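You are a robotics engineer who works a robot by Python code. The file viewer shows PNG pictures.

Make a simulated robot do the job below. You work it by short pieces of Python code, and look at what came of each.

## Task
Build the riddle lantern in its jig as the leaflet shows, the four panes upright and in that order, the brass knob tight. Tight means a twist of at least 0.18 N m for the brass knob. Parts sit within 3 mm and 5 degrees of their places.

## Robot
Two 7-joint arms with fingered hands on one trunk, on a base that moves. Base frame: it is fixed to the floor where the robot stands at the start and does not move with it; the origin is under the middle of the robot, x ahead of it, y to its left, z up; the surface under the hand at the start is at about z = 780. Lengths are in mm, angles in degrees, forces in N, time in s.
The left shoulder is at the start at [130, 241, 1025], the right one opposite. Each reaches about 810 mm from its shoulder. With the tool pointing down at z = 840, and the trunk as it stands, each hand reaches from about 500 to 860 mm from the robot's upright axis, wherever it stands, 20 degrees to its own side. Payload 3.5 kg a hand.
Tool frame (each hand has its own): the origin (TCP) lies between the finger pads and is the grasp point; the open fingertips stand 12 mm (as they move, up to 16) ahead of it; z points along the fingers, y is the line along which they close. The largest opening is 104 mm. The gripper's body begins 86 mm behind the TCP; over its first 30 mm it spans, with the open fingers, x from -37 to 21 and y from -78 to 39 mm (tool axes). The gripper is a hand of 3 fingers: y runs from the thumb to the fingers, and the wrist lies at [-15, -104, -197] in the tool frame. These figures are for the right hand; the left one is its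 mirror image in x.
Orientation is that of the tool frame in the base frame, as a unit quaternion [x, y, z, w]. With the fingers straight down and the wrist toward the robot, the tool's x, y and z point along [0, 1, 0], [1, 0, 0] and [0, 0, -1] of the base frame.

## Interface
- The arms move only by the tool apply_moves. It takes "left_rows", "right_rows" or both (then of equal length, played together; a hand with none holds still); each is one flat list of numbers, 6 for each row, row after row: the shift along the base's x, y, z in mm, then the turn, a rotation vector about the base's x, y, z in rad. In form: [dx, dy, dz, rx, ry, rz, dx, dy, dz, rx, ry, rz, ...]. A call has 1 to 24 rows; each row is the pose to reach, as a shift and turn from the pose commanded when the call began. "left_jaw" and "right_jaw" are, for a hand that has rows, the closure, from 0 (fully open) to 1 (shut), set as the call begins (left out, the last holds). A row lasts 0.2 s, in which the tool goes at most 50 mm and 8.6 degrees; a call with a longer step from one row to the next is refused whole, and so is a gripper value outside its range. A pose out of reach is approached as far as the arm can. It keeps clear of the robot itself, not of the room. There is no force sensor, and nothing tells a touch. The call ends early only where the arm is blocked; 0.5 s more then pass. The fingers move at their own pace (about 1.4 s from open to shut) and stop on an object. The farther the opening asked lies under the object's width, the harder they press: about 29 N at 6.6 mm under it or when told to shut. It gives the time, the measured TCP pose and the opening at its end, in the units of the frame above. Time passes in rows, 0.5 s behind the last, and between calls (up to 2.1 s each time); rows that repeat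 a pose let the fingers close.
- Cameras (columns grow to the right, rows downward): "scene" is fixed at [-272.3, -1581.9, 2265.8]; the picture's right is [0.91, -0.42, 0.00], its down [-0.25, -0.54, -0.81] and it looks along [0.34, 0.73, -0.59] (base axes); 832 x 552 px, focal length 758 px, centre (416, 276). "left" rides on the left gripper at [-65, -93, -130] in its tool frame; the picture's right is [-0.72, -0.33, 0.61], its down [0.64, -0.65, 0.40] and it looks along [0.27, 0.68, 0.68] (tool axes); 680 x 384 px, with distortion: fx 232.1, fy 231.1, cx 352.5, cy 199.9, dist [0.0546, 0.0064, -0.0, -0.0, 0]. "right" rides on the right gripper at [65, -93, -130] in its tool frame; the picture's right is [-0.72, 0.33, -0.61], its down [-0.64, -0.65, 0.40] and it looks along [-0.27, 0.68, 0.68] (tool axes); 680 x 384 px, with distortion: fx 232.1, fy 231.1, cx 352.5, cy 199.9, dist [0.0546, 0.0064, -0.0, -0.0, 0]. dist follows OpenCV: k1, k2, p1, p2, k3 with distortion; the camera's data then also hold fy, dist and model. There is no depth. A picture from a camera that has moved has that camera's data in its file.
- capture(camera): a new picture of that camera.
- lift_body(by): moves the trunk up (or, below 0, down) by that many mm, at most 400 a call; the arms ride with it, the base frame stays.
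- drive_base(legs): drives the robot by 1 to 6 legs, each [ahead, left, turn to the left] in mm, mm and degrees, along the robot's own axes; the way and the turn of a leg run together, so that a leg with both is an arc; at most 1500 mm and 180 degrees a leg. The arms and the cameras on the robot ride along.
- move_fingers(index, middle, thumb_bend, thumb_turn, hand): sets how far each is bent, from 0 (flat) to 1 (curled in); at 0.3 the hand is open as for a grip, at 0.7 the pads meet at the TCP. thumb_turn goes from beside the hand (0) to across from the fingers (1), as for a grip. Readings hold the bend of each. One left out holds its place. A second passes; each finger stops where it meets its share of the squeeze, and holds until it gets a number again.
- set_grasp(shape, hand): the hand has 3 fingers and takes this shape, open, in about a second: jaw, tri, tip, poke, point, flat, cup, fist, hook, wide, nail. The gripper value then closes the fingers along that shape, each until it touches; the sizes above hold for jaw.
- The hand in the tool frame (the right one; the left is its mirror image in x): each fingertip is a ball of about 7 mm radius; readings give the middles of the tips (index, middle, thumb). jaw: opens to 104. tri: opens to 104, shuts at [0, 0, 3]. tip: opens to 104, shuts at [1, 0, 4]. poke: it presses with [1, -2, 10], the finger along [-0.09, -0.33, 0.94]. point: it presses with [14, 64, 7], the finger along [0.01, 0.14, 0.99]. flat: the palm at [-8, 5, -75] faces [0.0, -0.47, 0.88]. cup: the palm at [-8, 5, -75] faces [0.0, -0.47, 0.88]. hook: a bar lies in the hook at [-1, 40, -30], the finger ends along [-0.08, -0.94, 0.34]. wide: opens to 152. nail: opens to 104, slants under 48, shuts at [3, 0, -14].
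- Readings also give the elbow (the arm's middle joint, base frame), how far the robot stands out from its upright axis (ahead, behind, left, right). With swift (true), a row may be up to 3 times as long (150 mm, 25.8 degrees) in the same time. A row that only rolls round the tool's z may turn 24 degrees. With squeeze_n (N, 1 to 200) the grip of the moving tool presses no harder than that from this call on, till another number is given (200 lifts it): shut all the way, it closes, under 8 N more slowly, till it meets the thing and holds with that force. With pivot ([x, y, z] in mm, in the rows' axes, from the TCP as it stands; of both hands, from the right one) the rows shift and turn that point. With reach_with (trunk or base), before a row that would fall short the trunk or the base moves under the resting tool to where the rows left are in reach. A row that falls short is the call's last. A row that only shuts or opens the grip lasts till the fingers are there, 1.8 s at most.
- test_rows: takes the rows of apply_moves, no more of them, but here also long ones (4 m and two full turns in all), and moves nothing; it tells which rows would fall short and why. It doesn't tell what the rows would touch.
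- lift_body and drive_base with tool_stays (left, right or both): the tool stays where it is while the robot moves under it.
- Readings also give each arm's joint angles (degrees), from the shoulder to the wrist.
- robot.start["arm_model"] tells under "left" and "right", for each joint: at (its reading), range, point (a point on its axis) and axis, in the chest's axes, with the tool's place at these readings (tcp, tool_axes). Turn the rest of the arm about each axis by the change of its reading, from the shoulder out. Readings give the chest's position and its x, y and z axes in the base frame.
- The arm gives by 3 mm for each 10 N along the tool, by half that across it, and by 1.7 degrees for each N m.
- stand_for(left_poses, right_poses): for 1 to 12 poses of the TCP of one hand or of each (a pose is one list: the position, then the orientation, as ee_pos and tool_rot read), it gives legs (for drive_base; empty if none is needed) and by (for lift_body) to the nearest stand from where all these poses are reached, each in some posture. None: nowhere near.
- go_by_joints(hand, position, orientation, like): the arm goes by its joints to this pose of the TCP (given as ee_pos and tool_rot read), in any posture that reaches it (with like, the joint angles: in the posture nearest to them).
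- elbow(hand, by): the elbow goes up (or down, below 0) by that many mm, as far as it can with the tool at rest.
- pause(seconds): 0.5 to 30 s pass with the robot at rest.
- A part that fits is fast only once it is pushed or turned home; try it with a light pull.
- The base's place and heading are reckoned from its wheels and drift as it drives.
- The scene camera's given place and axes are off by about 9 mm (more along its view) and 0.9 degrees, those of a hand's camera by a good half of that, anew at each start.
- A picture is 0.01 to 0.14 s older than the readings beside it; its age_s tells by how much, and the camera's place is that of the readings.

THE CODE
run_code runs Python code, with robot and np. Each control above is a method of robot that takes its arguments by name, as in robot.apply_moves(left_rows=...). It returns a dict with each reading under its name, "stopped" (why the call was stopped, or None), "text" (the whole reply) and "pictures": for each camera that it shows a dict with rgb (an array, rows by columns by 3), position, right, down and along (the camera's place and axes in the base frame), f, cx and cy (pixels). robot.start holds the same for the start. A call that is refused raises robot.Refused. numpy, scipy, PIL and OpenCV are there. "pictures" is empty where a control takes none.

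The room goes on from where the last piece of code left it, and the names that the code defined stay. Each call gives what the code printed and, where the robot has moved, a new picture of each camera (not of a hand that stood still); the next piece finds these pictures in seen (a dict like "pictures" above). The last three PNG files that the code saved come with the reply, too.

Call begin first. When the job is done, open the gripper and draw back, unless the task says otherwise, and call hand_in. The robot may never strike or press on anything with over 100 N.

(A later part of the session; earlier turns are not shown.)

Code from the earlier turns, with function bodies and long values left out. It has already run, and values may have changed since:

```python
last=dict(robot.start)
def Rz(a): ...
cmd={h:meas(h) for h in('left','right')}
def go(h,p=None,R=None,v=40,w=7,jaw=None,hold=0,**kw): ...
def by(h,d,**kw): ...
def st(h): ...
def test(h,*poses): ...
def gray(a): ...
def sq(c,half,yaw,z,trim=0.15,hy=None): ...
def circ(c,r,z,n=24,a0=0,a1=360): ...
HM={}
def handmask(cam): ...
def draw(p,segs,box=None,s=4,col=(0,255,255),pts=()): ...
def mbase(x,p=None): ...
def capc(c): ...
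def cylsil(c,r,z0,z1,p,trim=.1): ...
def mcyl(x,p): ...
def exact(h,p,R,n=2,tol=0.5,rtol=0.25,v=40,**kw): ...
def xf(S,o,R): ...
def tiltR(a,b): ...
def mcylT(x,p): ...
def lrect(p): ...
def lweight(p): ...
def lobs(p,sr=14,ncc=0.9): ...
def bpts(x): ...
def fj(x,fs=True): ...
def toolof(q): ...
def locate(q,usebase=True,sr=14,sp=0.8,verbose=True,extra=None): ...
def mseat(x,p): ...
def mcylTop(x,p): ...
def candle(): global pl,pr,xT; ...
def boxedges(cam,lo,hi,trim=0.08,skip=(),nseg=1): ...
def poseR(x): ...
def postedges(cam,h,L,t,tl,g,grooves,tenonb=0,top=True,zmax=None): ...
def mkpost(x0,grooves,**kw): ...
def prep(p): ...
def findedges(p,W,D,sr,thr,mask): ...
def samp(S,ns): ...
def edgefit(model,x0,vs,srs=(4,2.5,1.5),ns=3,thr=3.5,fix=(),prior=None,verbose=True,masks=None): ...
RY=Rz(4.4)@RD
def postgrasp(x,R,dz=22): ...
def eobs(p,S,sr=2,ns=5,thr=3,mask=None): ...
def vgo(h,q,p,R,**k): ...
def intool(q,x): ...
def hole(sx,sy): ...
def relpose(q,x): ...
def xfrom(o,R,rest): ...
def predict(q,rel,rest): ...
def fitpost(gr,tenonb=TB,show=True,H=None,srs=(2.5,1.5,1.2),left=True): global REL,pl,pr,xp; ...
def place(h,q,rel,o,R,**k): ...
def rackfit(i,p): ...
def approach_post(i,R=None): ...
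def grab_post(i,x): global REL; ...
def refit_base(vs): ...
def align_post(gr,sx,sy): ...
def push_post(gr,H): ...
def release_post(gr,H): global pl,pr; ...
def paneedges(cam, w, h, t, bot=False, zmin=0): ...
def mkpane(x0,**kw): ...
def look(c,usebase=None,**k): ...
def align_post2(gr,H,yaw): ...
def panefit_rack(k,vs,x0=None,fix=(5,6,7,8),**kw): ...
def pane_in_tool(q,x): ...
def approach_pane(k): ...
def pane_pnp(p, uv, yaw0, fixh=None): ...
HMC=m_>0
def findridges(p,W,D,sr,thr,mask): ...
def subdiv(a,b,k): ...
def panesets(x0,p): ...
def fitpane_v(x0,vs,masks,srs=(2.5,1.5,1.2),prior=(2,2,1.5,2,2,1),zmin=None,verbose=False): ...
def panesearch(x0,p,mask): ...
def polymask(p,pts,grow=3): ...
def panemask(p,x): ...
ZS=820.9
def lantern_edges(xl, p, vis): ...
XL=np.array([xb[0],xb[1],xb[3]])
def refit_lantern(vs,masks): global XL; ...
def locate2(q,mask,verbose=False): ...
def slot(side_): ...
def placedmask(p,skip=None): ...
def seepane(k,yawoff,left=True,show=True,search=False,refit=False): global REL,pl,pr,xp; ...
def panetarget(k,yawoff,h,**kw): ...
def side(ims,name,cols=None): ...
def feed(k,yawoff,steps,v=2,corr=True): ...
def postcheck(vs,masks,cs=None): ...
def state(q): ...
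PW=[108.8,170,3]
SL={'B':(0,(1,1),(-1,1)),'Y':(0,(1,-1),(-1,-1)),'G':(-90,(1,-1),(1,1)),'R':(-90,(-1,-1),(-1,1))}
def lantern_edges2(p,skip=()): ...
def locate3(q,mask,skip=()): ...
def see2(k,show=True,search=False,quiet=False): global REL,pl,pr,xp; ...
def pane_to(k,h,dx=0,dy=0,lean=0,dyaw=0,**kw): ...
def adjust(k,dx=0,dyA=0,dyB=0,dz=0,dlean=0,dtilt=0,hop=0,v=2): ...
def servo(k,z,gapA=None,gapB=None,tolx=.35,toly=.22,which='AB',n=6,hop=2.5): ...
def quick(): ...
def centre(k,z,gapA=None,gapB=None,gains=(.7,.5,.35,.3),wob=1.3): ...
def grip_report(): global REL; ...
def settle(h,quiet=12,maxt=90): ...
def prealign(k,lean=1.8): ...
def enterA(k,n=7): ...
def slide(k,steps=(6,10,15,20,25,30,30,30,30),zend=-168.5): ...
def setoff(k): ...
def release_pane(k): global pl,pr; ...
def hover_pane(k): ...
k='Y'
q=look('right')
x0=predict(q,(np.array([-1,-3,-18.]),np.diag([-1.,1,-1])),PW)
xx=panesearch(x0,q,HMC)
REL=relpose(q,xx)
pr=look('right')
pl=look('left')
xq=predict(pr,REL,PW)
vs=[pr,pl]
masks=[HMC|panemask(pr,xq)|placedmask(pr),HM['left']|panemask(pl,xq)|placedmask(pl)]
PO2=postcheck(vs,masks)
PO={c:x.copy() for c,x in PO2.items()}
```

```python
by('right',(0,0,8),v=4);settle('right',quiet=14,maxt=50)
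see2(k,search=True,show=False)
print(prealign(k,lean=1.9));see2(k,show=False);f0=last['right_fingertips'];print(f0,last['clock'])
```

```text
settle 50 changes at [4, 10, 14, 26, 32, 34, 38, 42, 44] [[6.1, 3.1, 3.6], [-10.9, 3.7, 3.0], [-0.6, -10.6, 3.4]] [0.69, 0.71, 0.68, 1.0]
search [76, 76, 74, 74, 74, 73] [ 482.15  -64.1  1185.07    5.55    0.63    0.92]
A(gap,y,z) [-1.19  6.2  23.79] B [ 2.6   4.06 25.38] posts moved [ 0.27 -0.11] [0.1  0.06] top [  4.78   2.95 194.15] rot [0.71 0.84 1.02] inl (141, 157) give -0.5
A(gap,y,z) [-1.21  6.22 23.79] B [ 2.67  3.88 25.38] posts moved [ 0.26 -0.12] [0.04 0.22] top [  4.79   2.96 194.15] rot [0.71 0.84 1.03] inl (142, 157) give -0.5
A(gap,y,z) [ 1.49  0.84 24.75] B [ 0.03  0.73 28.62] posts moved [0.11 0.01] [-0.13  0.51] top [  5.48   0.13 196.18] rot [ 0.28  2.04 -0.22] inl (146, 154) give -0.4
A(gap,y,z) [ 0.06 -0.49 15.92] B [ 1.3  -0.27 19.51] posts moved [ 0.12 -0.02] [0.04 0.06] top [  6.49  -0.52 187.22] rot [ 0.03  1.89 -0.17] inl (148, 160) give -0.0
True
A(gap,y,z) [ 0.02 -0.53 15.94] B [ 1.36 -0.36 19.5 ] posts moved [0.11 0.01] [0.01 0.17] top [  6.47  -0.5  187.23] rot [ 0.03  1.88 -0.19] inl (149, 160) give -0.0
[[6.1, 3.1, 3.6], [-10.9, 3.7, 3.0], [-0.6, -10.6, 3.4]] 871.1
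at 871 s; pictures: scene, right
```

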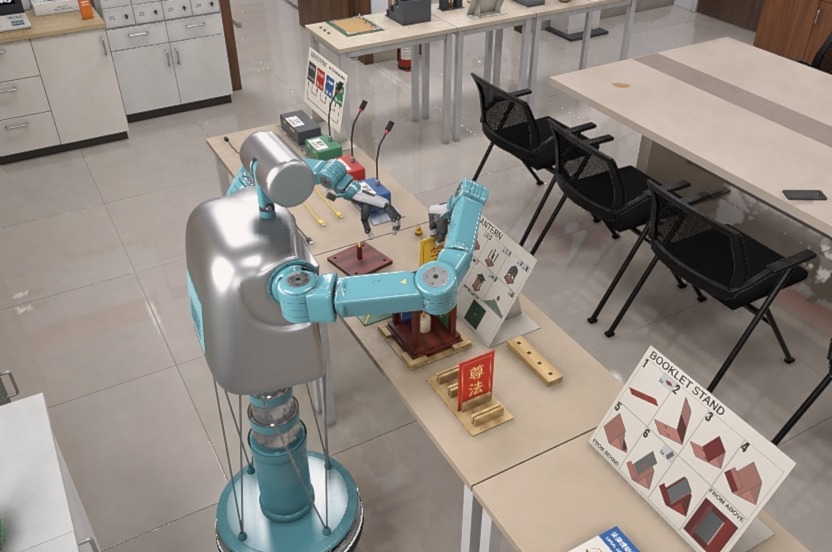

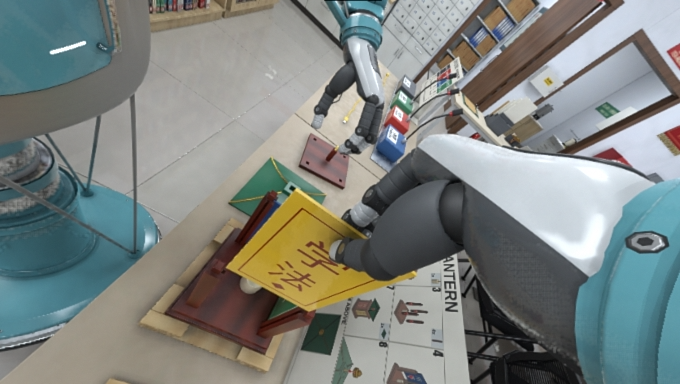

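```python
def ready(k,quiet=8,tries=4,lean=1.9):
    for t in range(tries):
        f0=last['right_fingertips']
        if settle('right',quiet=quiet,maxt=quiet) and last['right_fingertips']==f0:
            see2(k,show=False);c=see2.c
            if abs(c[0,0]-c[1,0])<1.8 and abs(c[:,1]).max()<1.2 and c[0,2]<17.5: return True
        by('right',(0,0,6),v=4);settle('right',quiet=12,maxt=60);see2(k,search=True,show=False);prealign(k,lean=lean)
    return False
ok=ready(k);print(ok)
if ok: print(enterA(k))
print(last['right_fingertips'],last['clock'])
```

```text
settle 8 changes at [2, 6, 8] [[6.1, 3.1, 3.6], [-11.0, 4.4, 2.6], [0.2, -9.4, 2.4]] [0.69, 0.71, 0.68, 1.0]
settle 60 changes at [4, 6, 16, 20, 30, 32, 34, 42, 48, 58] [[6.2, 2.4, 3.9], [-9.9, 4.6, 2.7], [-0.5, -9.7, 2.8]] [0.69, 0.71, 0.69, 1.0]
search [79, 79, 79, 79, 79, 79] [ 483.85  -67.46 1184.59    3.67    0.57    2.45]
A(gap,y,z) [ 1.68  1.01 21.85] B [-0.28  2.57 26.44] posts moved [0.1  0.06] [0.02 0.08] top [  6.41  -0.42 193.58] rot [ 0.73  2.42 -0.87] inl (149, 160) give 0.7
A(gap,y,z) [ 1.65  1.   21.84] B [-0.21  2.37 26.41] posts moved [0.09 0.06] [-0.03  0.29] top [  6.38  -0.42 193.56] rot [ 0.73  2.4  -0.87] inl (149, 161) give 0.7
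A(gap,y,z) [ 2.23 -0.18 23.77] B [-0.78  0.09 28.05] posts moved [ 0.14 -0.02] [-0.    0.41] top [  5.42  -0.35 195.38] rot [ 0.15  2.25 -0.38] inl (148, 160) give 0.3
A(gap,y,z) [ 1.36  0.09 16.05] B [ 0.06  0.71 20.25] posts moved [0.09 0.06] [-0.04  0.28] top [  6.09  -0.26 187.62] rot [ 0.25  2.21 -0.46] inl (153, 162) give 0.8
settle 8 changes at [4] [[6.2, 2.4, 3.9], [-11.7, 5.0, 3.7], [1.1, -9.1, 2.6]] [0.69, 0.71, 0.69, 1.0]
settle 60 changes at [10, 20, 22, 26, 30, 34, 38, 40, 42, 46, 48, 50, 56, 60] [[7.8, 3.1, 3.6], [-11.2, 5.3, 4.2], [0.1, -9.2, 3.4]] [0.69, 0.71, 0.69, 1.0]
search [71, 71, 71, 71, 71, 71] [ 485.46  -65.88 1183.01    4.2    -1.9     3.03]
A(gap,y,z) [ 2.43 -4.21 20.11] B [-0.84 -3.98 26.05] posts moved [ 0.16 -0.09] [-0.05  0.28] top [  7.9    0.77 192.36] rot [-1.63  3.13 -0.28] inl (141, 157) give -0.5
A(gap,y,z) [ 2.42 -4.22 20.12] B [-0.85 -3.95 26.07] posts moved [ 0.15 -0.09] [-0.04  0.24] top [  7.91   0.76 192.37] rot [-1.63  3.14 -0.28] inl (141, 157) give -0.5
A(gap,y,z) [ 0.46 -1.76 23.81] B [ 1.13 -2.57 27.43] posts moved [ 0.32 -0.26] [0.01 0.02] top [  6.32  -0.98 195.12] rot [-0.45  1.9   0.28] inl (146, 156) give -1.2
A(gap,y,z) [-1.95 -1.5  18.31] B [ 3.41  1.09 18.86] posts moved [ 0.09 -0.04] [-0.1   0.51] top [  3.74   0.68 188.18] rot [-0.24  0.3  -1.66] inl (111, 133) give 0.0
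A(gap,y,z) [ 0.01 -1.31 15.14] B [ 1.45  2.74 15.71] posts moved [ 0.17 -0.17] [0.01 0.01] top [  1.94   1.81 185.02] rot [-0.42  0.31 -2.23] inl (152, 162) give -0.8
A(gap,y,z) [ 4.72  0.81 14.39] B [-3.35 -1.81 18.6 ] posts moved [0.05 0.08] [0.   0.18] top [  2.69   2.6  185.95] rot [-0.99  2.21  1.33] inl (142, 160) give 0.2
A(gap,y,z) [ 1.52  0.88 14.33] B [-0.01 -1.27 18.33] posts moved [ 0.1  -0.06] [-0.12  0.42] top [  5.61   2.55 185.8 ] rot [-0.87  2.1   0.88] inl (144, 165) give -0.6
A(gap,y,z) [ 2.1  -1.2  15.31] B [-0.68 -2.15 19.65] posts moved [0.05 0.01] [-0.06  0.29] top [  5.53   1.74 186.92] rot [-1.11  2.28  0.36] inl (144, 157) give -0.2
A(gap,y,z) [ 1.27  0.13 14.57] B [ 0.19  0.53 18.85] posts moved [ 0.17 -0.21] [ 0.01 -0.03] top [  6.42   2.45 186.16] rot [-0.78  2.26 -0.3 ] inl (151, 163) give -0.8
settle 8 changes at [] [[5.4, 4.7, 3.8], [-10.5, 4.7, 2.8], [0.1, -9.2, 3.4]] [0.7, 0.71, 0.68, 1.0]
A(gap,y,z) [ 1.56 -2.13 14.42] B [ 0.    1.17 18.92] posts moved [ 0.19 -0.2 ] [-0.01  0.06] top [  6.61   2.12 186.1 ] rot [-0.96  2.39 -1.86] inl (151, 161) give -0.8
settle 50 changes at [4, 10, 14, 18, 20, 22, 34, 36, 38] [[7.4, 3.0, 4.1], [-10.1, 3.6, 3.2], [0.4, -10.0, 2.8]] [0.7, 0.71, 0.68, 1.0]
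search [76, 76, 76, 76, 76, 76] [ 482.52  -64.73 1183.22    2.98   -1.05    2.67]
A(gap,y,z) [ 3.99 -1.55 20.53] B [-2.45  1.   25.72] posts moved [ 0.11 -0.07] [-0.05  0.23] top [  5.16   2.15 192.51] rot [-0.84  2.75 -1.49] inl (146, 158) give -0.4
A(gap,y,z) [ 3.97 -1.57 20.53] B [-2.43  0.95 25.72] posts moved [ 0.09 -0.07] [-0.07  0.29] top [  5.16   2.16 192.51] rot [-0.85  2.75 -1.5 ] inl (146, 157) give -0.4
A(gap,y,z) [ 1.76  0.52 24.36] B [-0.13  0.36 28.83] posts moved [ 0.18 -0.18] [-0.14  0.35] top [  6.24   0.58 196.05] rot [-0.04  2.36 -0.19] inl (149, 157) give -0.2
A(gap,y,z) [ 2.08  0.57 16.02] B [-0.53  0.59 20.7 ] posts moved [ 0.22 -0.16] [-0.02  0.15] top [  6.28   0.08 187.8 ] rot [ 0.15  2.46 -0.18] inl (146, 165) give 0.4
A(gap,y,z) [ 0.91 -0.39 15.6 ] B [ 0.73 -0.71 19.97] posts moved [ 0.23 -0.2 ] [-0.1   0.42] top [  6.97  -0.32 187.25] rot [-0.06  2.3  -0.16] inl (149, 159) give 0.1
settle 8 changes at [4, 8] [[7.4, 3.0, 4.1], [-10.1, 3.6, 3.2], [1.1, -9.1, 2.9]] [0.7, 0.71, 0.68, 1.0]
settle 50 changes at [12, 24, 28, 32, 34, 38] [[6.1, 2.9, 4.0], [-11.2, 4.3, 2.7], [-0.4, -10.1, 3.0]] [0.7, 0.71, 0.68, 1.0]
search [72, 72, 72, 72, 72, 61] [ 484.67  -69.43 1183.45    8.47    3.63    0.56]
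A(gap,y,z) [-5.08 12.27 23.27] B [ 6.82  4.28 23.37] posts moved [ 0.18 -0.08] [-0.08  0.32] top [  7.09  -2.55 192.57] rot [3.69 0.18 4.  ] inl (140, 158) give -0.4
A(gap,y,z) [-5.08 12.28 23.27] B [ 6.81  4.35 23.36] posts moved [ 0.18 -0.09] [-0.07  0.24] top [  7.08  -2.54 192.56] rot [3.68 0.17 4.  ] inl (140, 158) give -0.4
A(gap,y,z) [ 3.42  3.23 24.56] B [-1.85 -1.49 29.96] posts moved [0.09 0.09] [-0.04  0.41] top [  6.02   0.81 196.65] rot [0.15 2.85 2.3 ] inl (135, 151) give 0.6
A(gap,y,z) [ 1.37 -1.53 14.75] B [ 0.07 -2.83 20.16] posts moved [-0.01  0.1 ] [-0.1   0.46] top [  7.92  -0.76 186.84] rot [-0.39  2.85  0.5 ] inl (147, 166) give -0.2
A(gap,y,z) [ 0.24 -1.28 15.61] B [ 1.18 -0.01 20.78] posts moved [ 0.07 -0.07] [-0.    0.17] top [  8.78   0.92 187.59] rot [-0.54  2.73 -0.79] inl (150, 170) give 0.1
A(gap,y,z) [ 0.07 -1.95 16.53] B [ 1.37 -0.22 21.58] posts moved [ 0.05 -0.1 ] [-0.04  0.21] top [  8.76   1.22 188.46] rot [-0.8   2.67 -1.07] inl (152, 171) give 0.9
A(gap,y,z) [ 0.29 -1.03 15.32] B [ 1.06  0.31 20.3 ] posts moved [0.02 0.01] [0.01 0.04] top [  8.39   2.83 187.2 ] rot [-1.1   2.63 -0.72] inl (152, 172) give 0.3
A(gap,y,z) [ 0.11 -0.27 14.9 ] B [ 1.29  0.27 19.83] posts moved [ 0.19 -0.15] [ 0.12 -0.17] top [  8.65   2.69 186.76] rot [-0.98  2.6  -0.26] inl (151, 173) give -0.3
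False
[[6.1, 2.9, 4.0], [-11.0, 5.3, 3.3], [-0.4, -10.1, 3.0]] 1145.9
at 1146 s; pictures: scene, right
```

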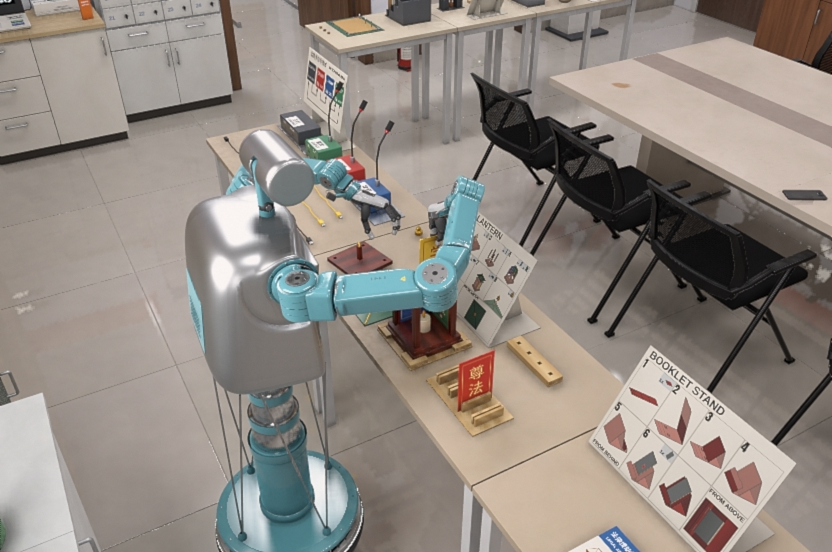

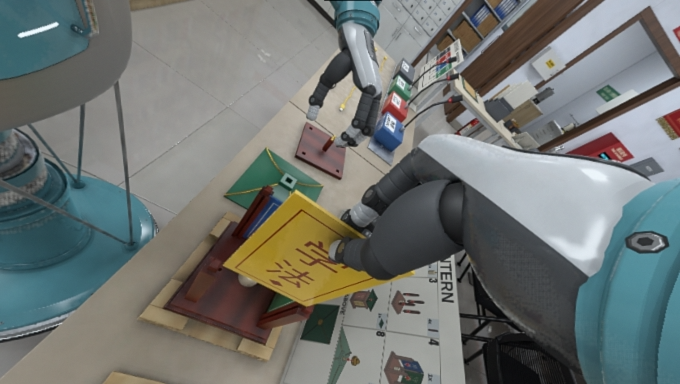

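```python
by('right',(0,0,10),v=4);grip_report()
go('right',hold=1,squeeze_n=7);ok=settle('right',quiet=20,maxt=50);grip_report()
```

```text
t 1147.0 bottom in tool [ -5.46  -9.63 152.73] top [ -2.01  -2.34 -17.08] yaw 5.43 (76, 91) [[6.1, 2.9, 4.0], [-11.0, 5.3, 3.3], [-0.4, -10.1, 3.0]]
settle 50 changes at [2, 16, 34, 36] [[6.5, 2.8, 4.3], [-10.9, 4.6, 2.8], [-0.4, -10.1, 3.0]] [0.69, 0.71, 0.68, 1.0]
t 1197.6 bottom in tool [ -7.14 -11.73 152.31] top [ -2.    -2.18 -17.34] yaw 4.92 (76, 91) [[6.5, 2.8, 4.3], [-10.9, 4.6, 2.8], [-0.4, -10.1, 3.0]]
at 1198 s; pictures: scene, right
```

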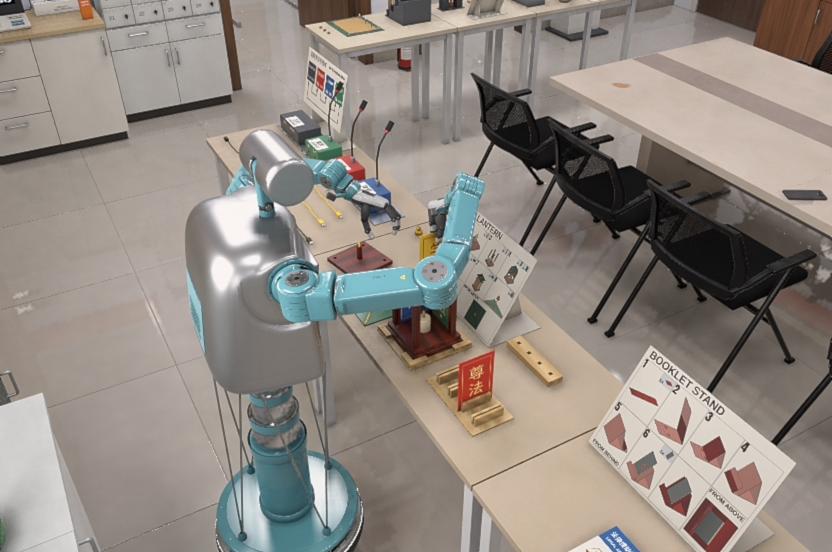

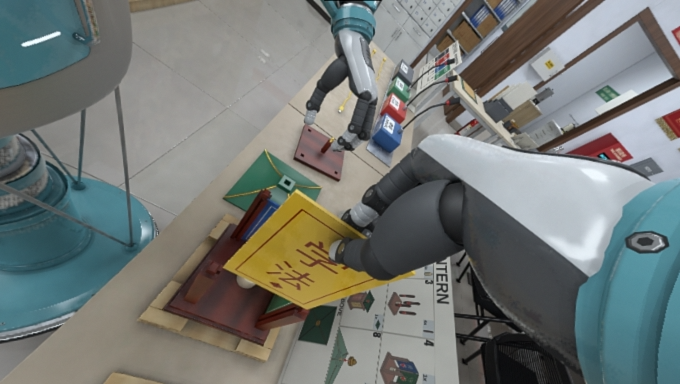

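```python
def enter(k,nmax=30,lean=2.0):
    f0=None;n_same=0
    for it in range(nmax):
        ch=last['right_fingertips']!=f0;f0=last['right_fingertips']
        see2(k,show=False,search=ch and (it==0 or see2.c[0,2]>0));c=see2.c;give=pr['T'][0][2]-cmd['right'][0][2]
        if give>2.8 or np.abs(see2.mv).max()>2.5 or fitpane_v.q[0]<.75*fitpane_v.q[1]:
            if fitpane_v.q[0]<.75*fitpane_v.q[1] and not ch and n_same<1: n_same+=1;f0=None;continue
            print('stop');return False
        zA,zB=c[:,2];ex=(c[0,0]-c[1,0])/2;ln=see2.rot[1];tl=see2.rot[0]
        if zA>12.8:
            if abs(ex)<.9 and abs(c[:,1]).max()<1.3 and zA<17.5 and 1.3<ln<2.7 and abs(tl)<1.5:
                adjust(k,dz=2.3-zA,dx=ex*.4,dyA=-c[0,1]*.5,dyB=-c[1,1]*.5,v=3.5)
            else:
                g=.85 if max(abs(ex),abs(c[:,1]).max())>2 else .6
                dl=(lean-ln)*.8 if abs(lean-ln)>.5 else 0
                adjust(k,ex*g,-c[0,1]*g,-c[1,1]*g,15.5-zA+dl*.95,dlean=dl,dtilt=-tl*.8 if abs(tl)>1 else 0,hop=1.3 if zA<18 else 0,v=3.5)
        elif zA>-0.3:
            if abs(c[0,1])<.38 and .3<c[0,0]<1.7 and zA<3.2 and abs(c[1,1])<1.2 and zB-zA>2.2: adjust(k,dz=-1.3-zA,v=1.8)
            elif max(abs(c[:,1]).max()/4,abs(ex)/1.8)>1 or zB-zA<2.2: adjust(k,dz=16-zA,v=4)
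            else:
                g=.5 if abs(c[0,1])<1.2 else .8;ez=2-zA
                adjust(k,ex*g,-c[0,1]*g,-c[1,1]*g,ez if abs(ez)>1.5 else ez*g,hop=1.3)
        elif zB>-0.6:
            if abs(c[1,1])<.5 and c[1,0]<1.7: adjust(k,dz=-min(2.3,zB+1.4),v=1.8)
            else:
                ez=1.5-zB if zB<1 else 0
                adjust(k,ex*.4,0,-c[1,1]*.6,ez,hop=.9)
        else:
            adjust(k,dz=-3,dlean=-.7);see2(k);return bool(see2.c[:,2].max()<-2.5 and np.abs(see2.mv).max()<2)
    return False
ok=enter(k);print(ok,last['right_fingertips'],last['clock'])
if ok: setoff(k);print(see2.off);print(slide(k))
else: see2(k)
```

```text
search [66, 66, 66, 66, 66, 65] [ 485.25  -62.79 1187.39    3.54   -2.03    1.98]
A(gap,y,z) [-1.16 -2.42 25.14] B [ 2.36 -0.63 29.18] posts moved [-0.09  0.11] [0.01 0.08] top [  8.29   4.15 196.54] rot [-1.92  2.14 -0.91] inl (132, 157) give -0.5
A(gap,y,z) [-0.28 -1.11 16.3 ] B [ 1.65 -1.08 20.34] posts moved [ 0.06 -0.  ] [-0.02 -0.01] top [  7.47  -0.11 187.8 ] rot [-0.35  2.13 -0.03] inl (146, 159) give 0.2
A(gap,y,z) [ 0.63 -1.61 15.04] B [ 0.63 -1.49 18.95] posts moved [-0.03  0.11] [-0.01  0.16] top [  6.27   0.84 186.47] rot [-0.78  2.06 -0.09] inl (134, 159) give -0.4
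A(gap,y,z) [ 0.21 -0.86 16.32] B [ 1.08  1.13 19.77] posts moved [-0.06  0.11] [-0.05  0.21] top [  5.98   2.02 187.55] rot [-0.62  1.82 -1.1 ] inl (145, 161) give 0.4
A(gap,y,z) [ 0.47 -1.86  1.85] B [ 1.   -0.73  4.95] posts moved [-0.01  0.07] [-0.21  0.38] top [  5.21   0.83 172.92] rot [-0.67  1.64 -0.76] inl (153, 174) give -0.2
A(gap,y,z) [0.3  0.3  1.64] B [0.93 0.65 5.21] posts moved [ 0.06 -0.03] [ 0.11 -0.19] top [  6.15   2.29 172.92] rot [-0.67  1.88 -0.1 ] inl (142, 172) give -0.3
A(gap,y,z) [ 1.1  -0.92  2.6 ] B [ 0.3  -1.47  5.89] posts moved [ 0.08 -0.08] [-0.06  0.32] top [  4.92   1.89 173.74] rot [-1.02  1.73  0.08] inl (143, 170) give 0.1
A(gap,y,z) [0.41 1.03 2.81] B [0.97 0.88 6.05] posts moved [0.05 0.01] [-0.07  0.23] top [  5.5    3.47 173.94] rot [-0.83  1.71 -0.03] inl (149, 168) give 0.7
A(gap,y,z) [0.51 0.91 1.2 ] B [0.93 0.57 4.63] posts moved [ 0.09 -0.12] [-0.08  0.18] top [  5.75   3.23 172.41] rot [-0.85  1.81  0.03] inl (147, 170) give -0.3
A(gap,y,z) [ 0.44 -0.09  1.25] B [0.84 0.08 4.5 ] posts moved [-0.1   0.19] [-0.12  0.12] top [  5.35   3.   172.37] rot [-0.98  1.72 -0.05] inl (147, 170) give -0.7
A(gap,y,z) [ 0.55  0.17 -0.62] B [0.78 1.03 2.86] posts moved [ 0.08 -0.03] [ 0.01 -0.12] top [  5.79   2.71 170.62] rot [-0.76  1.84 -0.4 ] inl (149, 174) give -0.1
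A(gap,y,z) [ 1.   -0.59  0.01] B [ 0.39 -0.94  3.47] posts moved [ 0.12 -0.05] [-0.    0.22] top [  5.33   1.86 171.24] rot [-0.88  1.82  0.05] inl (149, 172) give 0.5
A(gap,y,z) [ 0.37 -0.72  0.54] B [ 1.2  -1.15  4.47] posts moved [ 0.2  -0.14] [-0.09  0.31] top [  6.78   1.5  171.98] rot [-0.81  2.07 -0.01] inl (149, 174) give -0.5
A(gap,y,z) [ 0.8  -0.26  1.56] B [ 0.44 -0.07  5.04] posts moved [0.01 0.01] [ 0.04 -0.13] top [  5.47   2.44 172.79] rot [-0.92  1.84 -0.03] inl (148, 171) give -0.5
A(gap,y,z) [ 0.67 -0.19 -1.02] B [ 0.72 -0.44  2.39] posts moved [ 0.18 -0.1 ] [0.05 0.18] top [  5.64   2.28 170.18] rot [-0.88  1.8  -0.02] inl (148, 168) give -0.2
A(gap,y,z) [ 0.46 -0.13 -3.16] B [ 0.78 -0.88  0.13] posts moved [0.   0.09] [ 0.02 -0.  ] top [  5.47   1.96 167.99] rot [-0.83  1.73  0.43] inl (127, 147) give 0.1
A(gap,y,z) [ 0.99 -0.45 -2.17] B [ 0.41 -0.13  0.95] posts moved [ 0.09 -0.04] [-0.05 -0.01] top [  4.8    2.41 168.9 ] rot [-0.94  1.65 -0.18] inl (128, 143) give -0.3
A(gap,y,z) [ 0.87 -0.21 -4.85] B [ 0.41 -0.26 -1.66] posts moved [ 0.05 -0.08] [0.03 0.08] top [  4.97   2.14 166.25] rot [-0.82  1.68 -0.05] inl (128, 148) give -0.8
A(gap,y,z) [ 1.26 -0.13 -7.03] B [ 0.05  0.05 -5.24] posts moved [ 0.05 -0.09] [-0.02 -0.17] top [  2.38   1.88 163.43] rot [-0.71  0.95 -0.05] inl (123, 153) give -0.6
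True [[6.5, 2.8, 4.3], [-10.9, 4.6, 2.8], [-0.7, -10.2, 3.4]] 1211.9
[ 0.05 -0.15 -0.08]
A(gap,y,z) [  1.02  -0.37 -12.15] B [  0.24   0.28 -11.46] posts moved [0.04 0.01] [0.02 0.56] top [  0.91   2.21 157.78] rot [-0.69  0.37 -0.62] inl (124, 144) give 0.0
A(gap,y,z) [  0.32   0.35 -21.11] B [  0.99   0.5  -20.94] posts moved [ 0.17 -0.06] [ 0.09 -0.08] top [  0.87   0.5  148.58] rot [-0.07  0.09 -0.09] inl (122, 138) give 0.9
A(gap,y,z) [  1.13   0.34 -36.94] B [  0.19   0.44 -37.01] posts moved [ 0.08 -0.16] [ 0.02 -0.26] top [ -0.39   0.36 132.63] rot [-0.07 -0.04 -0.03] inl (123, 144) give -0.2
A(gap,y,z) [  1.21   0.36 -56.31] B [  0.12   0.49 -56.39] posts moved [ 0.13 -0.01] [ 0.1  -0.27] top [ -0.45   0.82 113.25] rot [-0.19 -0.04  0.01] inl (115, 131) give 0.4
A(gap,y,z) [  0.63  -0.14 -82.6 ] B [  0.75  -0.1  -82.14] posts moved [ 0.11 -0.28] [ 0.05 -0.29] top [ 0.95 -0.26 87.23] rot [-0.04  0.25 -0.04] inl (110, 129) give -0.3
A(gap,y,z) [   1.21   -0.45 -112.26] B [   0.24   -0.49 -112.12] posts moved [ 0.31 -1.3 ] [ 0.13 -1.78] top [-0.1  -2.18 57.41] rot [0.37 0.07 0.06] inl (96, 108) give -0.5
A(gap,y,z) [   0.4    -0.06 -142.52] B [   1.05    0.53 -142.09] posts moved [ 0.06 -0.16] [ 0.06 -0.08] top [ 1.08  0.29 27.29] rot [-0.07  0.23 -0.37] inl (85, 101) give -0.9
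A(gap,y,z) [   1.13   -0.09 -168.33] B [   0.37    0.31 -169.09] posts moved [0.19 0.53] [-1.22  1.03] top [-1.51  1.32  0.88] rot [-0.45 -0.4  -0.29] inl (65, 66) give -0.9
True
at 1224 s; pictures: scene, right, b.png
```

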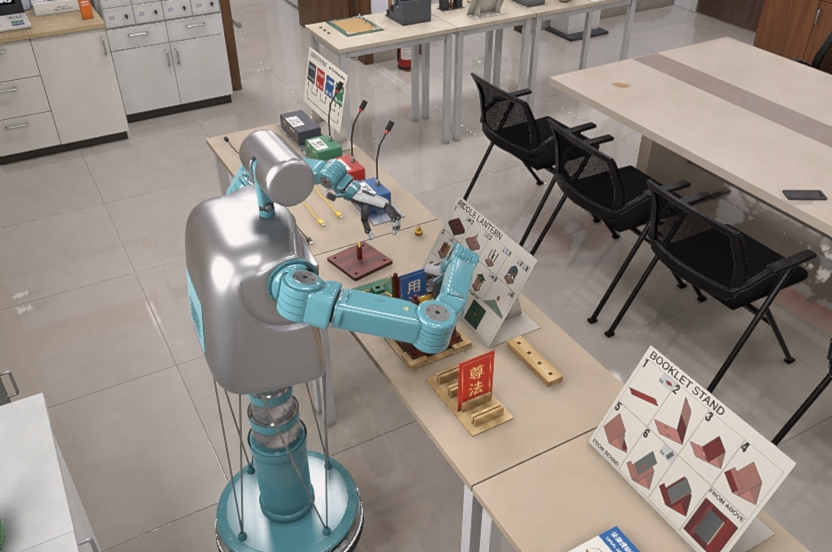

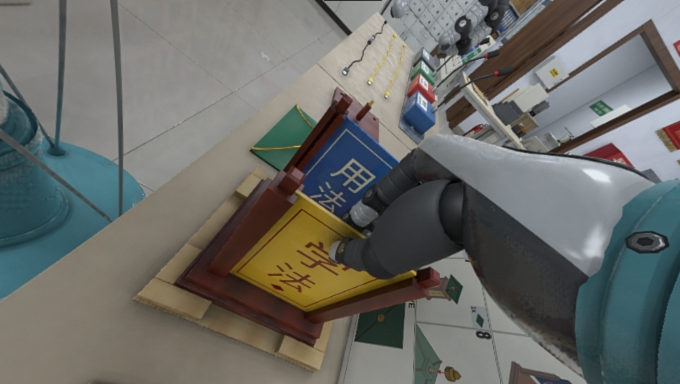

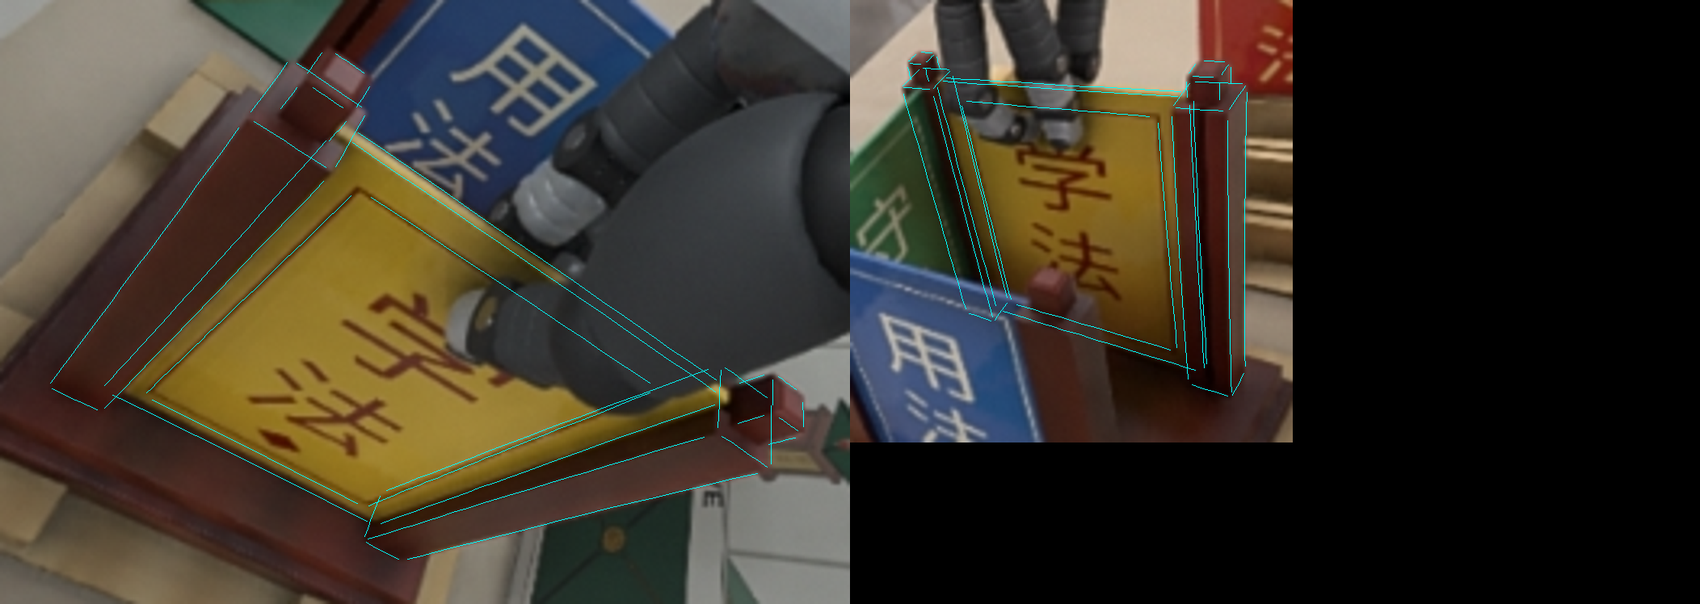

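```python
release_pane(k);st('right')
by('right',(0,0,30),v=20)
go('left',[440,230,1060],v=25)
k='R';ok=hover_pane(k);print(ok)
if ok: p,x=approach_pane(k)
st('right')
```

```text
A(gap,y,z) [   1.58   -1.43 -171.32] B [  -0.1    -1.71 -171.18] posts moved [ 0.35 -0.07] [-0.49  0.49] top [-0.58  1.19 -1.67] rot [-0.97  0.07  0.05] inl (65, 65) give -0.7
panefit [476.56 -66.43 989.82   4.83  -0.38   0.05] [14, 31, 18, 31] inl (80, 94) [0.12 0.08 0.1  0.15 0.13 0.09]
pane top off slot [-0.78  1.11 -1.08]
right pos [ 474.9  -64.  1042.3] err [ 1.23 -1.02 -1.33] roterr [ 0.01  0.28 -0.25] gap 39.0 j [87.3, 35.0, -77.9, 91.7, 108.8, -65.5, -38.0] t 1228.9
fit [ 477.44 -315.48  955.31    4.6    -3.24    0.25  108.8   170.      3.  ] n [40] med 0.15 sd [0.08 0.14 0.3  1.2 ]
was [ 475.89 -316.14  955.31    4.61   -2.44    0.25]
True
pane in tool [-2.28 -0.04 13.83] [ 477.2  -315.39  955.31    4.61   -3.57    0.25]
pane in tool [ -1.69  -0.37 -17.11] [ 477.78 -314.64  955.31    4.61   -3.46    0.25]
right pos [ 475.3 -314.9  936.9] err [-0.25 -1.69 -0.4 ] roterr [0.29 0.26 0.05] gap 39.0 j [74.3, 57.9, -76.0, 77.8, 117.0, -75.9, -82.5] t 1237.0
at 1237 s; pictures: scene, right, left, c.png, a.png
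```

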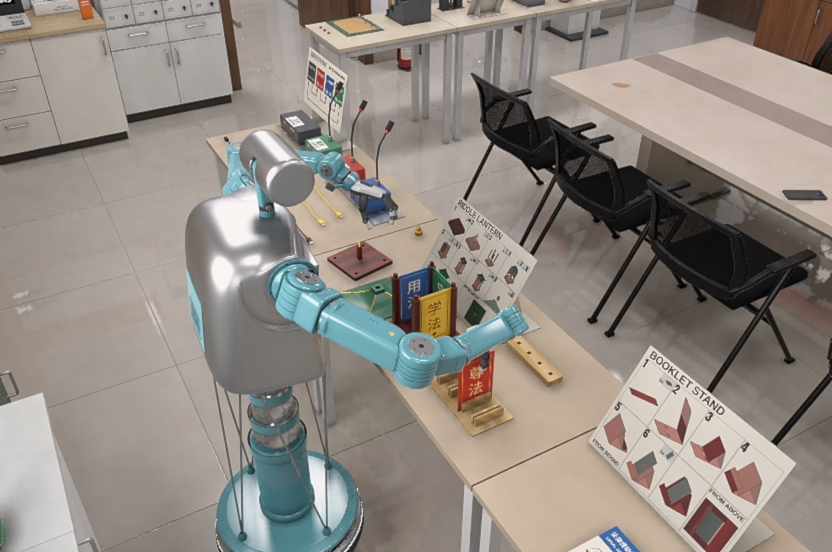

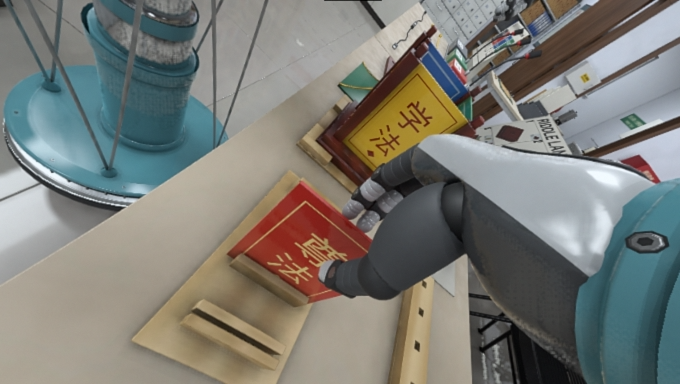

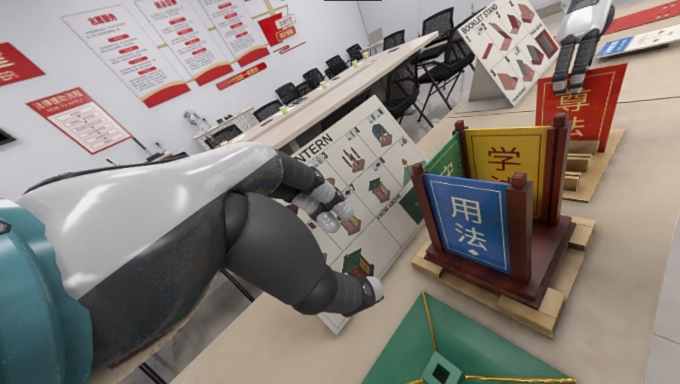

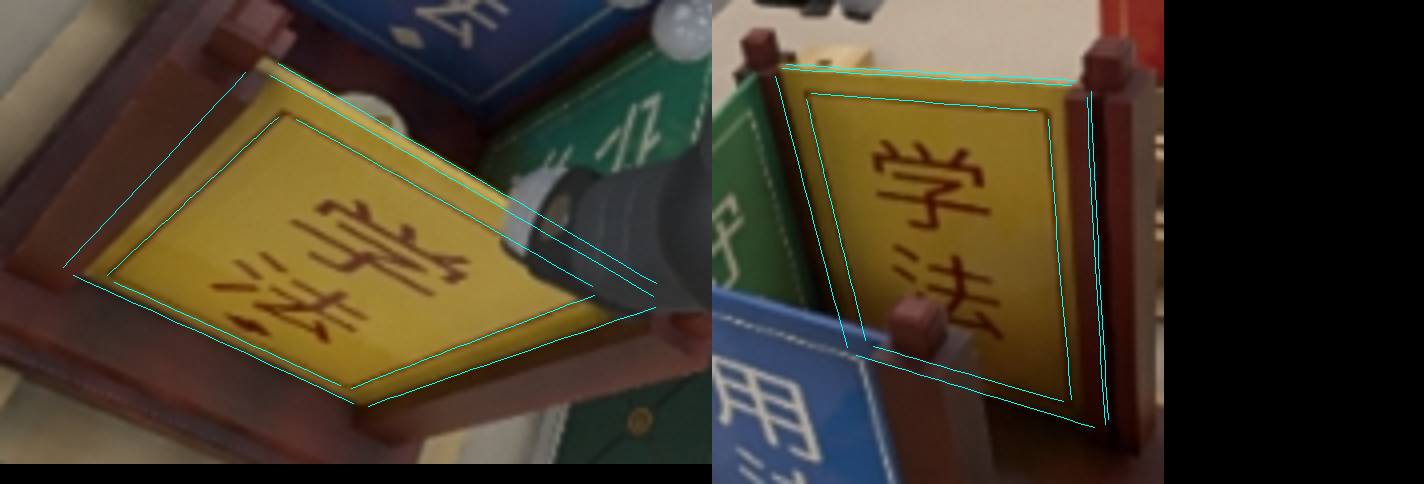

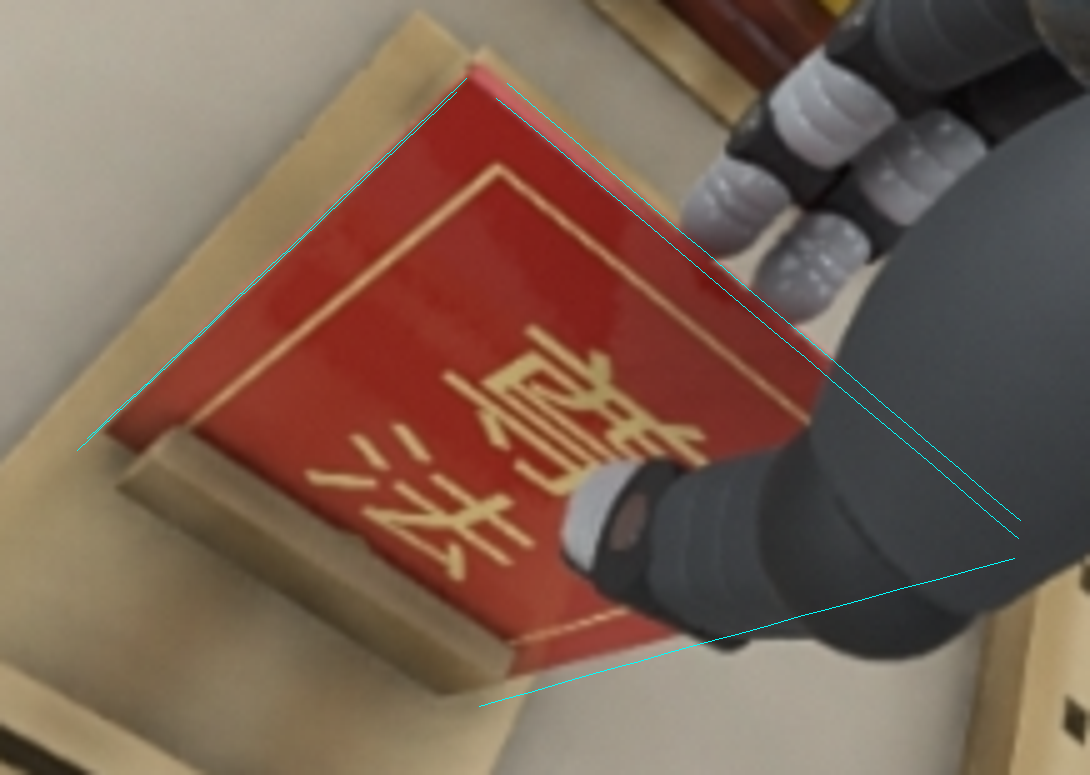

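```python
go('right',jaw=1.0,squeeze_n=8,hold=4);st('right');print(last['right_fingertips'])
go('right',hold=1,squeeze_n=7)
by('right',(0,0,10),v=4);by('right',(0,0,40),v=8,hold=1);st('right')
q=look('right',verbose=False);x0=predict(q,(np.array([-1,-3,-18.]),np.diag([-1.,1,-1])),PW);xx=panesearch(x0,q,HMC);REL=relpose(q,xx);print(REL)
if fitpane_v.q[0]>50:
    go('right',np.r_[cmd['right'][0][:2],1195],v=20);go('right',[450,-200,1195],RY,v=15,w=5,hold=1);st('right')
    settle('right',quiet=10,maxt=30)
    q=look('right');xx=panesearch(predict(q,REL,PW),q,HMC);REL=relpose(q,xx);print(REL)
draw(q,xf(panesets(xx,q)[2],xx[:3],poseR(xx)),s=4).save('a.png')
```

```text
right pos [ 475.3 -314.8  936.7] err [-0.25 -1.59 -0.6 ] roterr [0.29 0.26 0.05] gap 0.3 j [74.3, 57.9, -76.0, 77.8, 117.0, -75.9, -82.5] t 1239.8
[[6.3, 2.7, 4.0], [-12.3, 2.8, 3.9], [0.0, -10.7, 3.2]]
right pos [ 474.5 -314.7  987.6] err [-1.05 -1.49  0.3 ] roterr [0.29 0.26 0.05] gap 0.3 j [78.5, 59.4, -73.5, 80.8, 117.3, -80.7, -77.6] t 1242.8
search [83, 83, 83, 83, 83, 83] [ 476.72 -316.67 1004.5     4.51   -3.42    0.38]
(array([ -1.49,  -2.28, -17.49]), array([[-1.  , -0.  , -0.01],
       [-0.  ,  1.  ,  0.06],
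       [ 0.01,  0.06, -1.  ]]))
right pos [ 451.3 -200.3 1195. ] err [ 1.3 -0.3  0. ] roterr [-0.16 -0.17  0.22] gap 0.3 j [114.7, 53.9, -78.4, 122.2, 80.2, -90.4, 63.2] t 1250.0
settle 30 changes at [4, 10, 20, 22, 30] [[5.3, 4.1, 3.7], [-9.7, 4.0, 4.4], [0.8, -10.1, 2.0]] [0.7, 0.71, 0.68, 1.0]
right loc n 77 E [-0.11 -1.4   0.13] [-0.02  0.06 -0.04] tool [ 449.93 -201.26 1195.66] cmd [ 450. -200. 1195.]
search [83, 83, 83, 83, 83, 76] [ 448.87 -202.78 1212.94  -87.74    0.6     4.87]
(array([ -1.47,  -1.12, -17.28]), array([[-1.  , -0.04, -0.02],
       [-0.04,  1.  ,  0.09],
       [ 0.02,  0.09, -1.  ]]))
at 1280 s; pictures: scene, right, a.png
```

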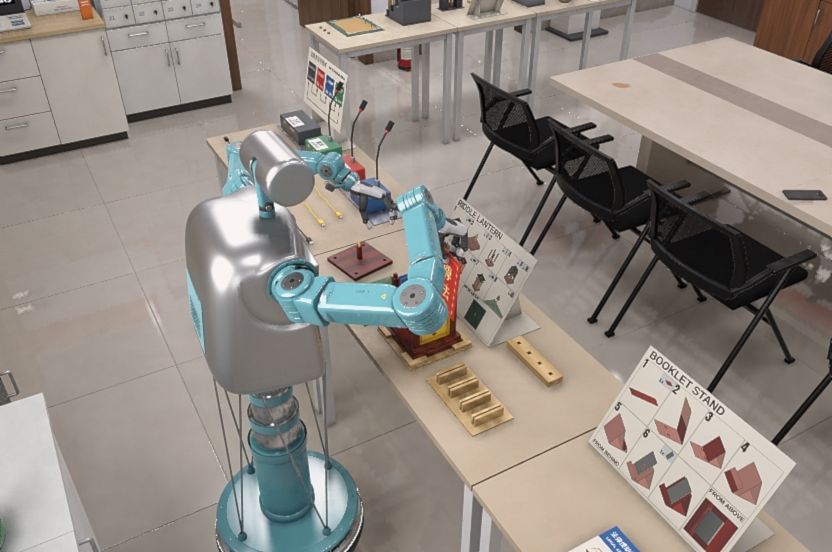

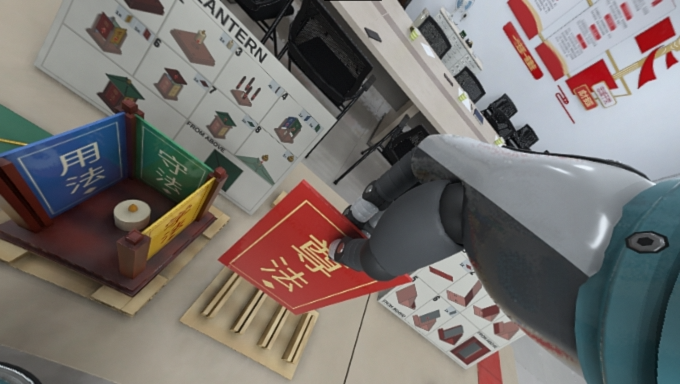

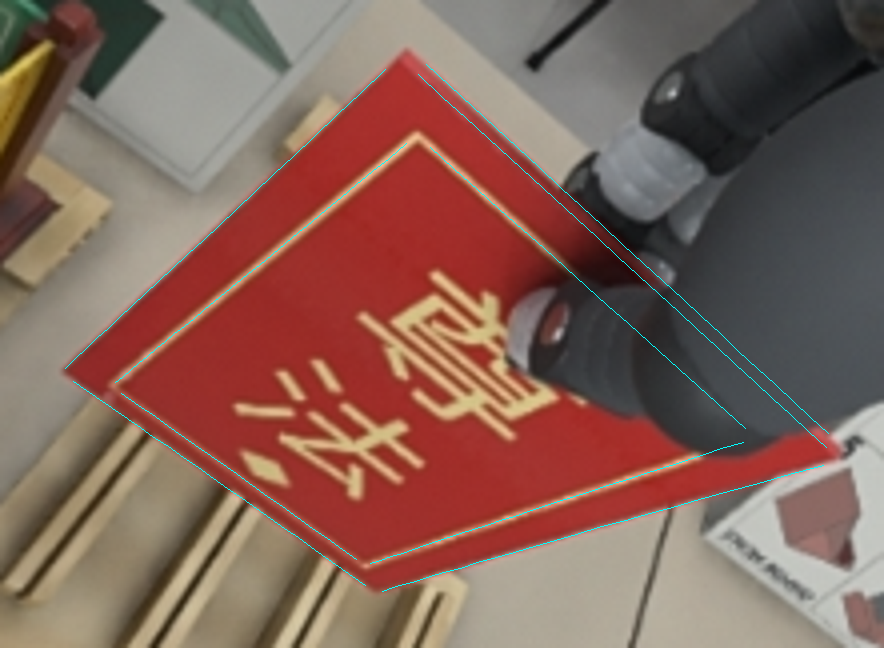

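```python
pr=q;see2.last={}
R_=Rz(XL[2]+SL[k][0]);tR=R_@REL[1].T
for h in (50,-170):
    tp=slot(k)+[0,0,h+170]-tR@REL[0];print(tp)
test('right',(slot(k)+[0,0,220]-tR@REL[0],tR),(slot(k)+[0,0,0]-tR@REL[0],tR))
pane_to(k,50,v=12,w=1,hold=2);st('right')
pr=look('right');pl=look('left')
xq=predict(pr,REL,PW)
vs=[pr,pl];masks=[HMC|panemask(pr,xq)|placedmask(pr),HM['left']|panemask(pl,xq)|placedmask(pl)]
print(XL);PO2=postcheck(vs,masks)
see2(k,search=True);print(last['right_fingertips'])
```

```text
[ 415.39  -10.75 1193.76]
[415.39 -10.75 973.76]
every row is in reach
right fingertips at the last pose, as now bent (base frame): [[420.0, -5.0, 970.0], [421.0, -21.0, 970.0], [406.0, -12.0, 970.0]]
right pos [ 416.    -9.9 1192.9] err [ 0.54 -0.41 -0.2 ] roterr [-0.21  0.22 -0.14] gap 0.6 j [119.2, 18.7, -80.8, 117.5, 75.3, -97.1, 90.5] t 1283.9
right loc n 75 E [-0.6  -0.32  1.84] [-0.03 -0.05 -0.05] tool [ 414.76   -9.72 1194.01] cmd [ 415.46   -9.49 1193.1 ]
left loc n 48 E [ 0.2  -0.5  -0.38] [ 0.07  0.04 -0.13] tool [ 439.62  228.71 1061.4 ] cmd [ 440.  230. 1060.]
[472.82  -7.57   4.4 ]
(1, -1) foot [ 0.01  0.03 -0.37] yaw 0.19 tilt [-0.06 -0.07]
(1, 1) foot [0.27 0.35 0.02] yaw 0.65 tilt [ 0.1  -0.07]
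(-1, 1) foot [-0.48 -0.28 -1.12] yaw 0.64 tilt [-0.02  0.06]
(-1, -1) foot [-0.36  0.13 -0.11] yaw 0.07 tilt [0.18 0.01]
search [80, 80, 79, 79, 77, 77] [ 413.17  -10.88 1211.06  -87.64   -0.63    2.27]
A(gap,y,z) [ 0.84 -8.18 51.15] B [ 0.7  -4.61 50.14] posts moved [ 0.14 -0.54] [-0.02  0.14] top [ -1.3    0.28 220.1 ] rot [-2.29 -0.49 -2.04] inl (135, 138) give 0.8
[[5.3, 4.1, 3.7], [-9.8, 3.0, 3.8], [0.8, -10.1, 2.0]]
at 1284 s; pictures: scene, right, b.png
```

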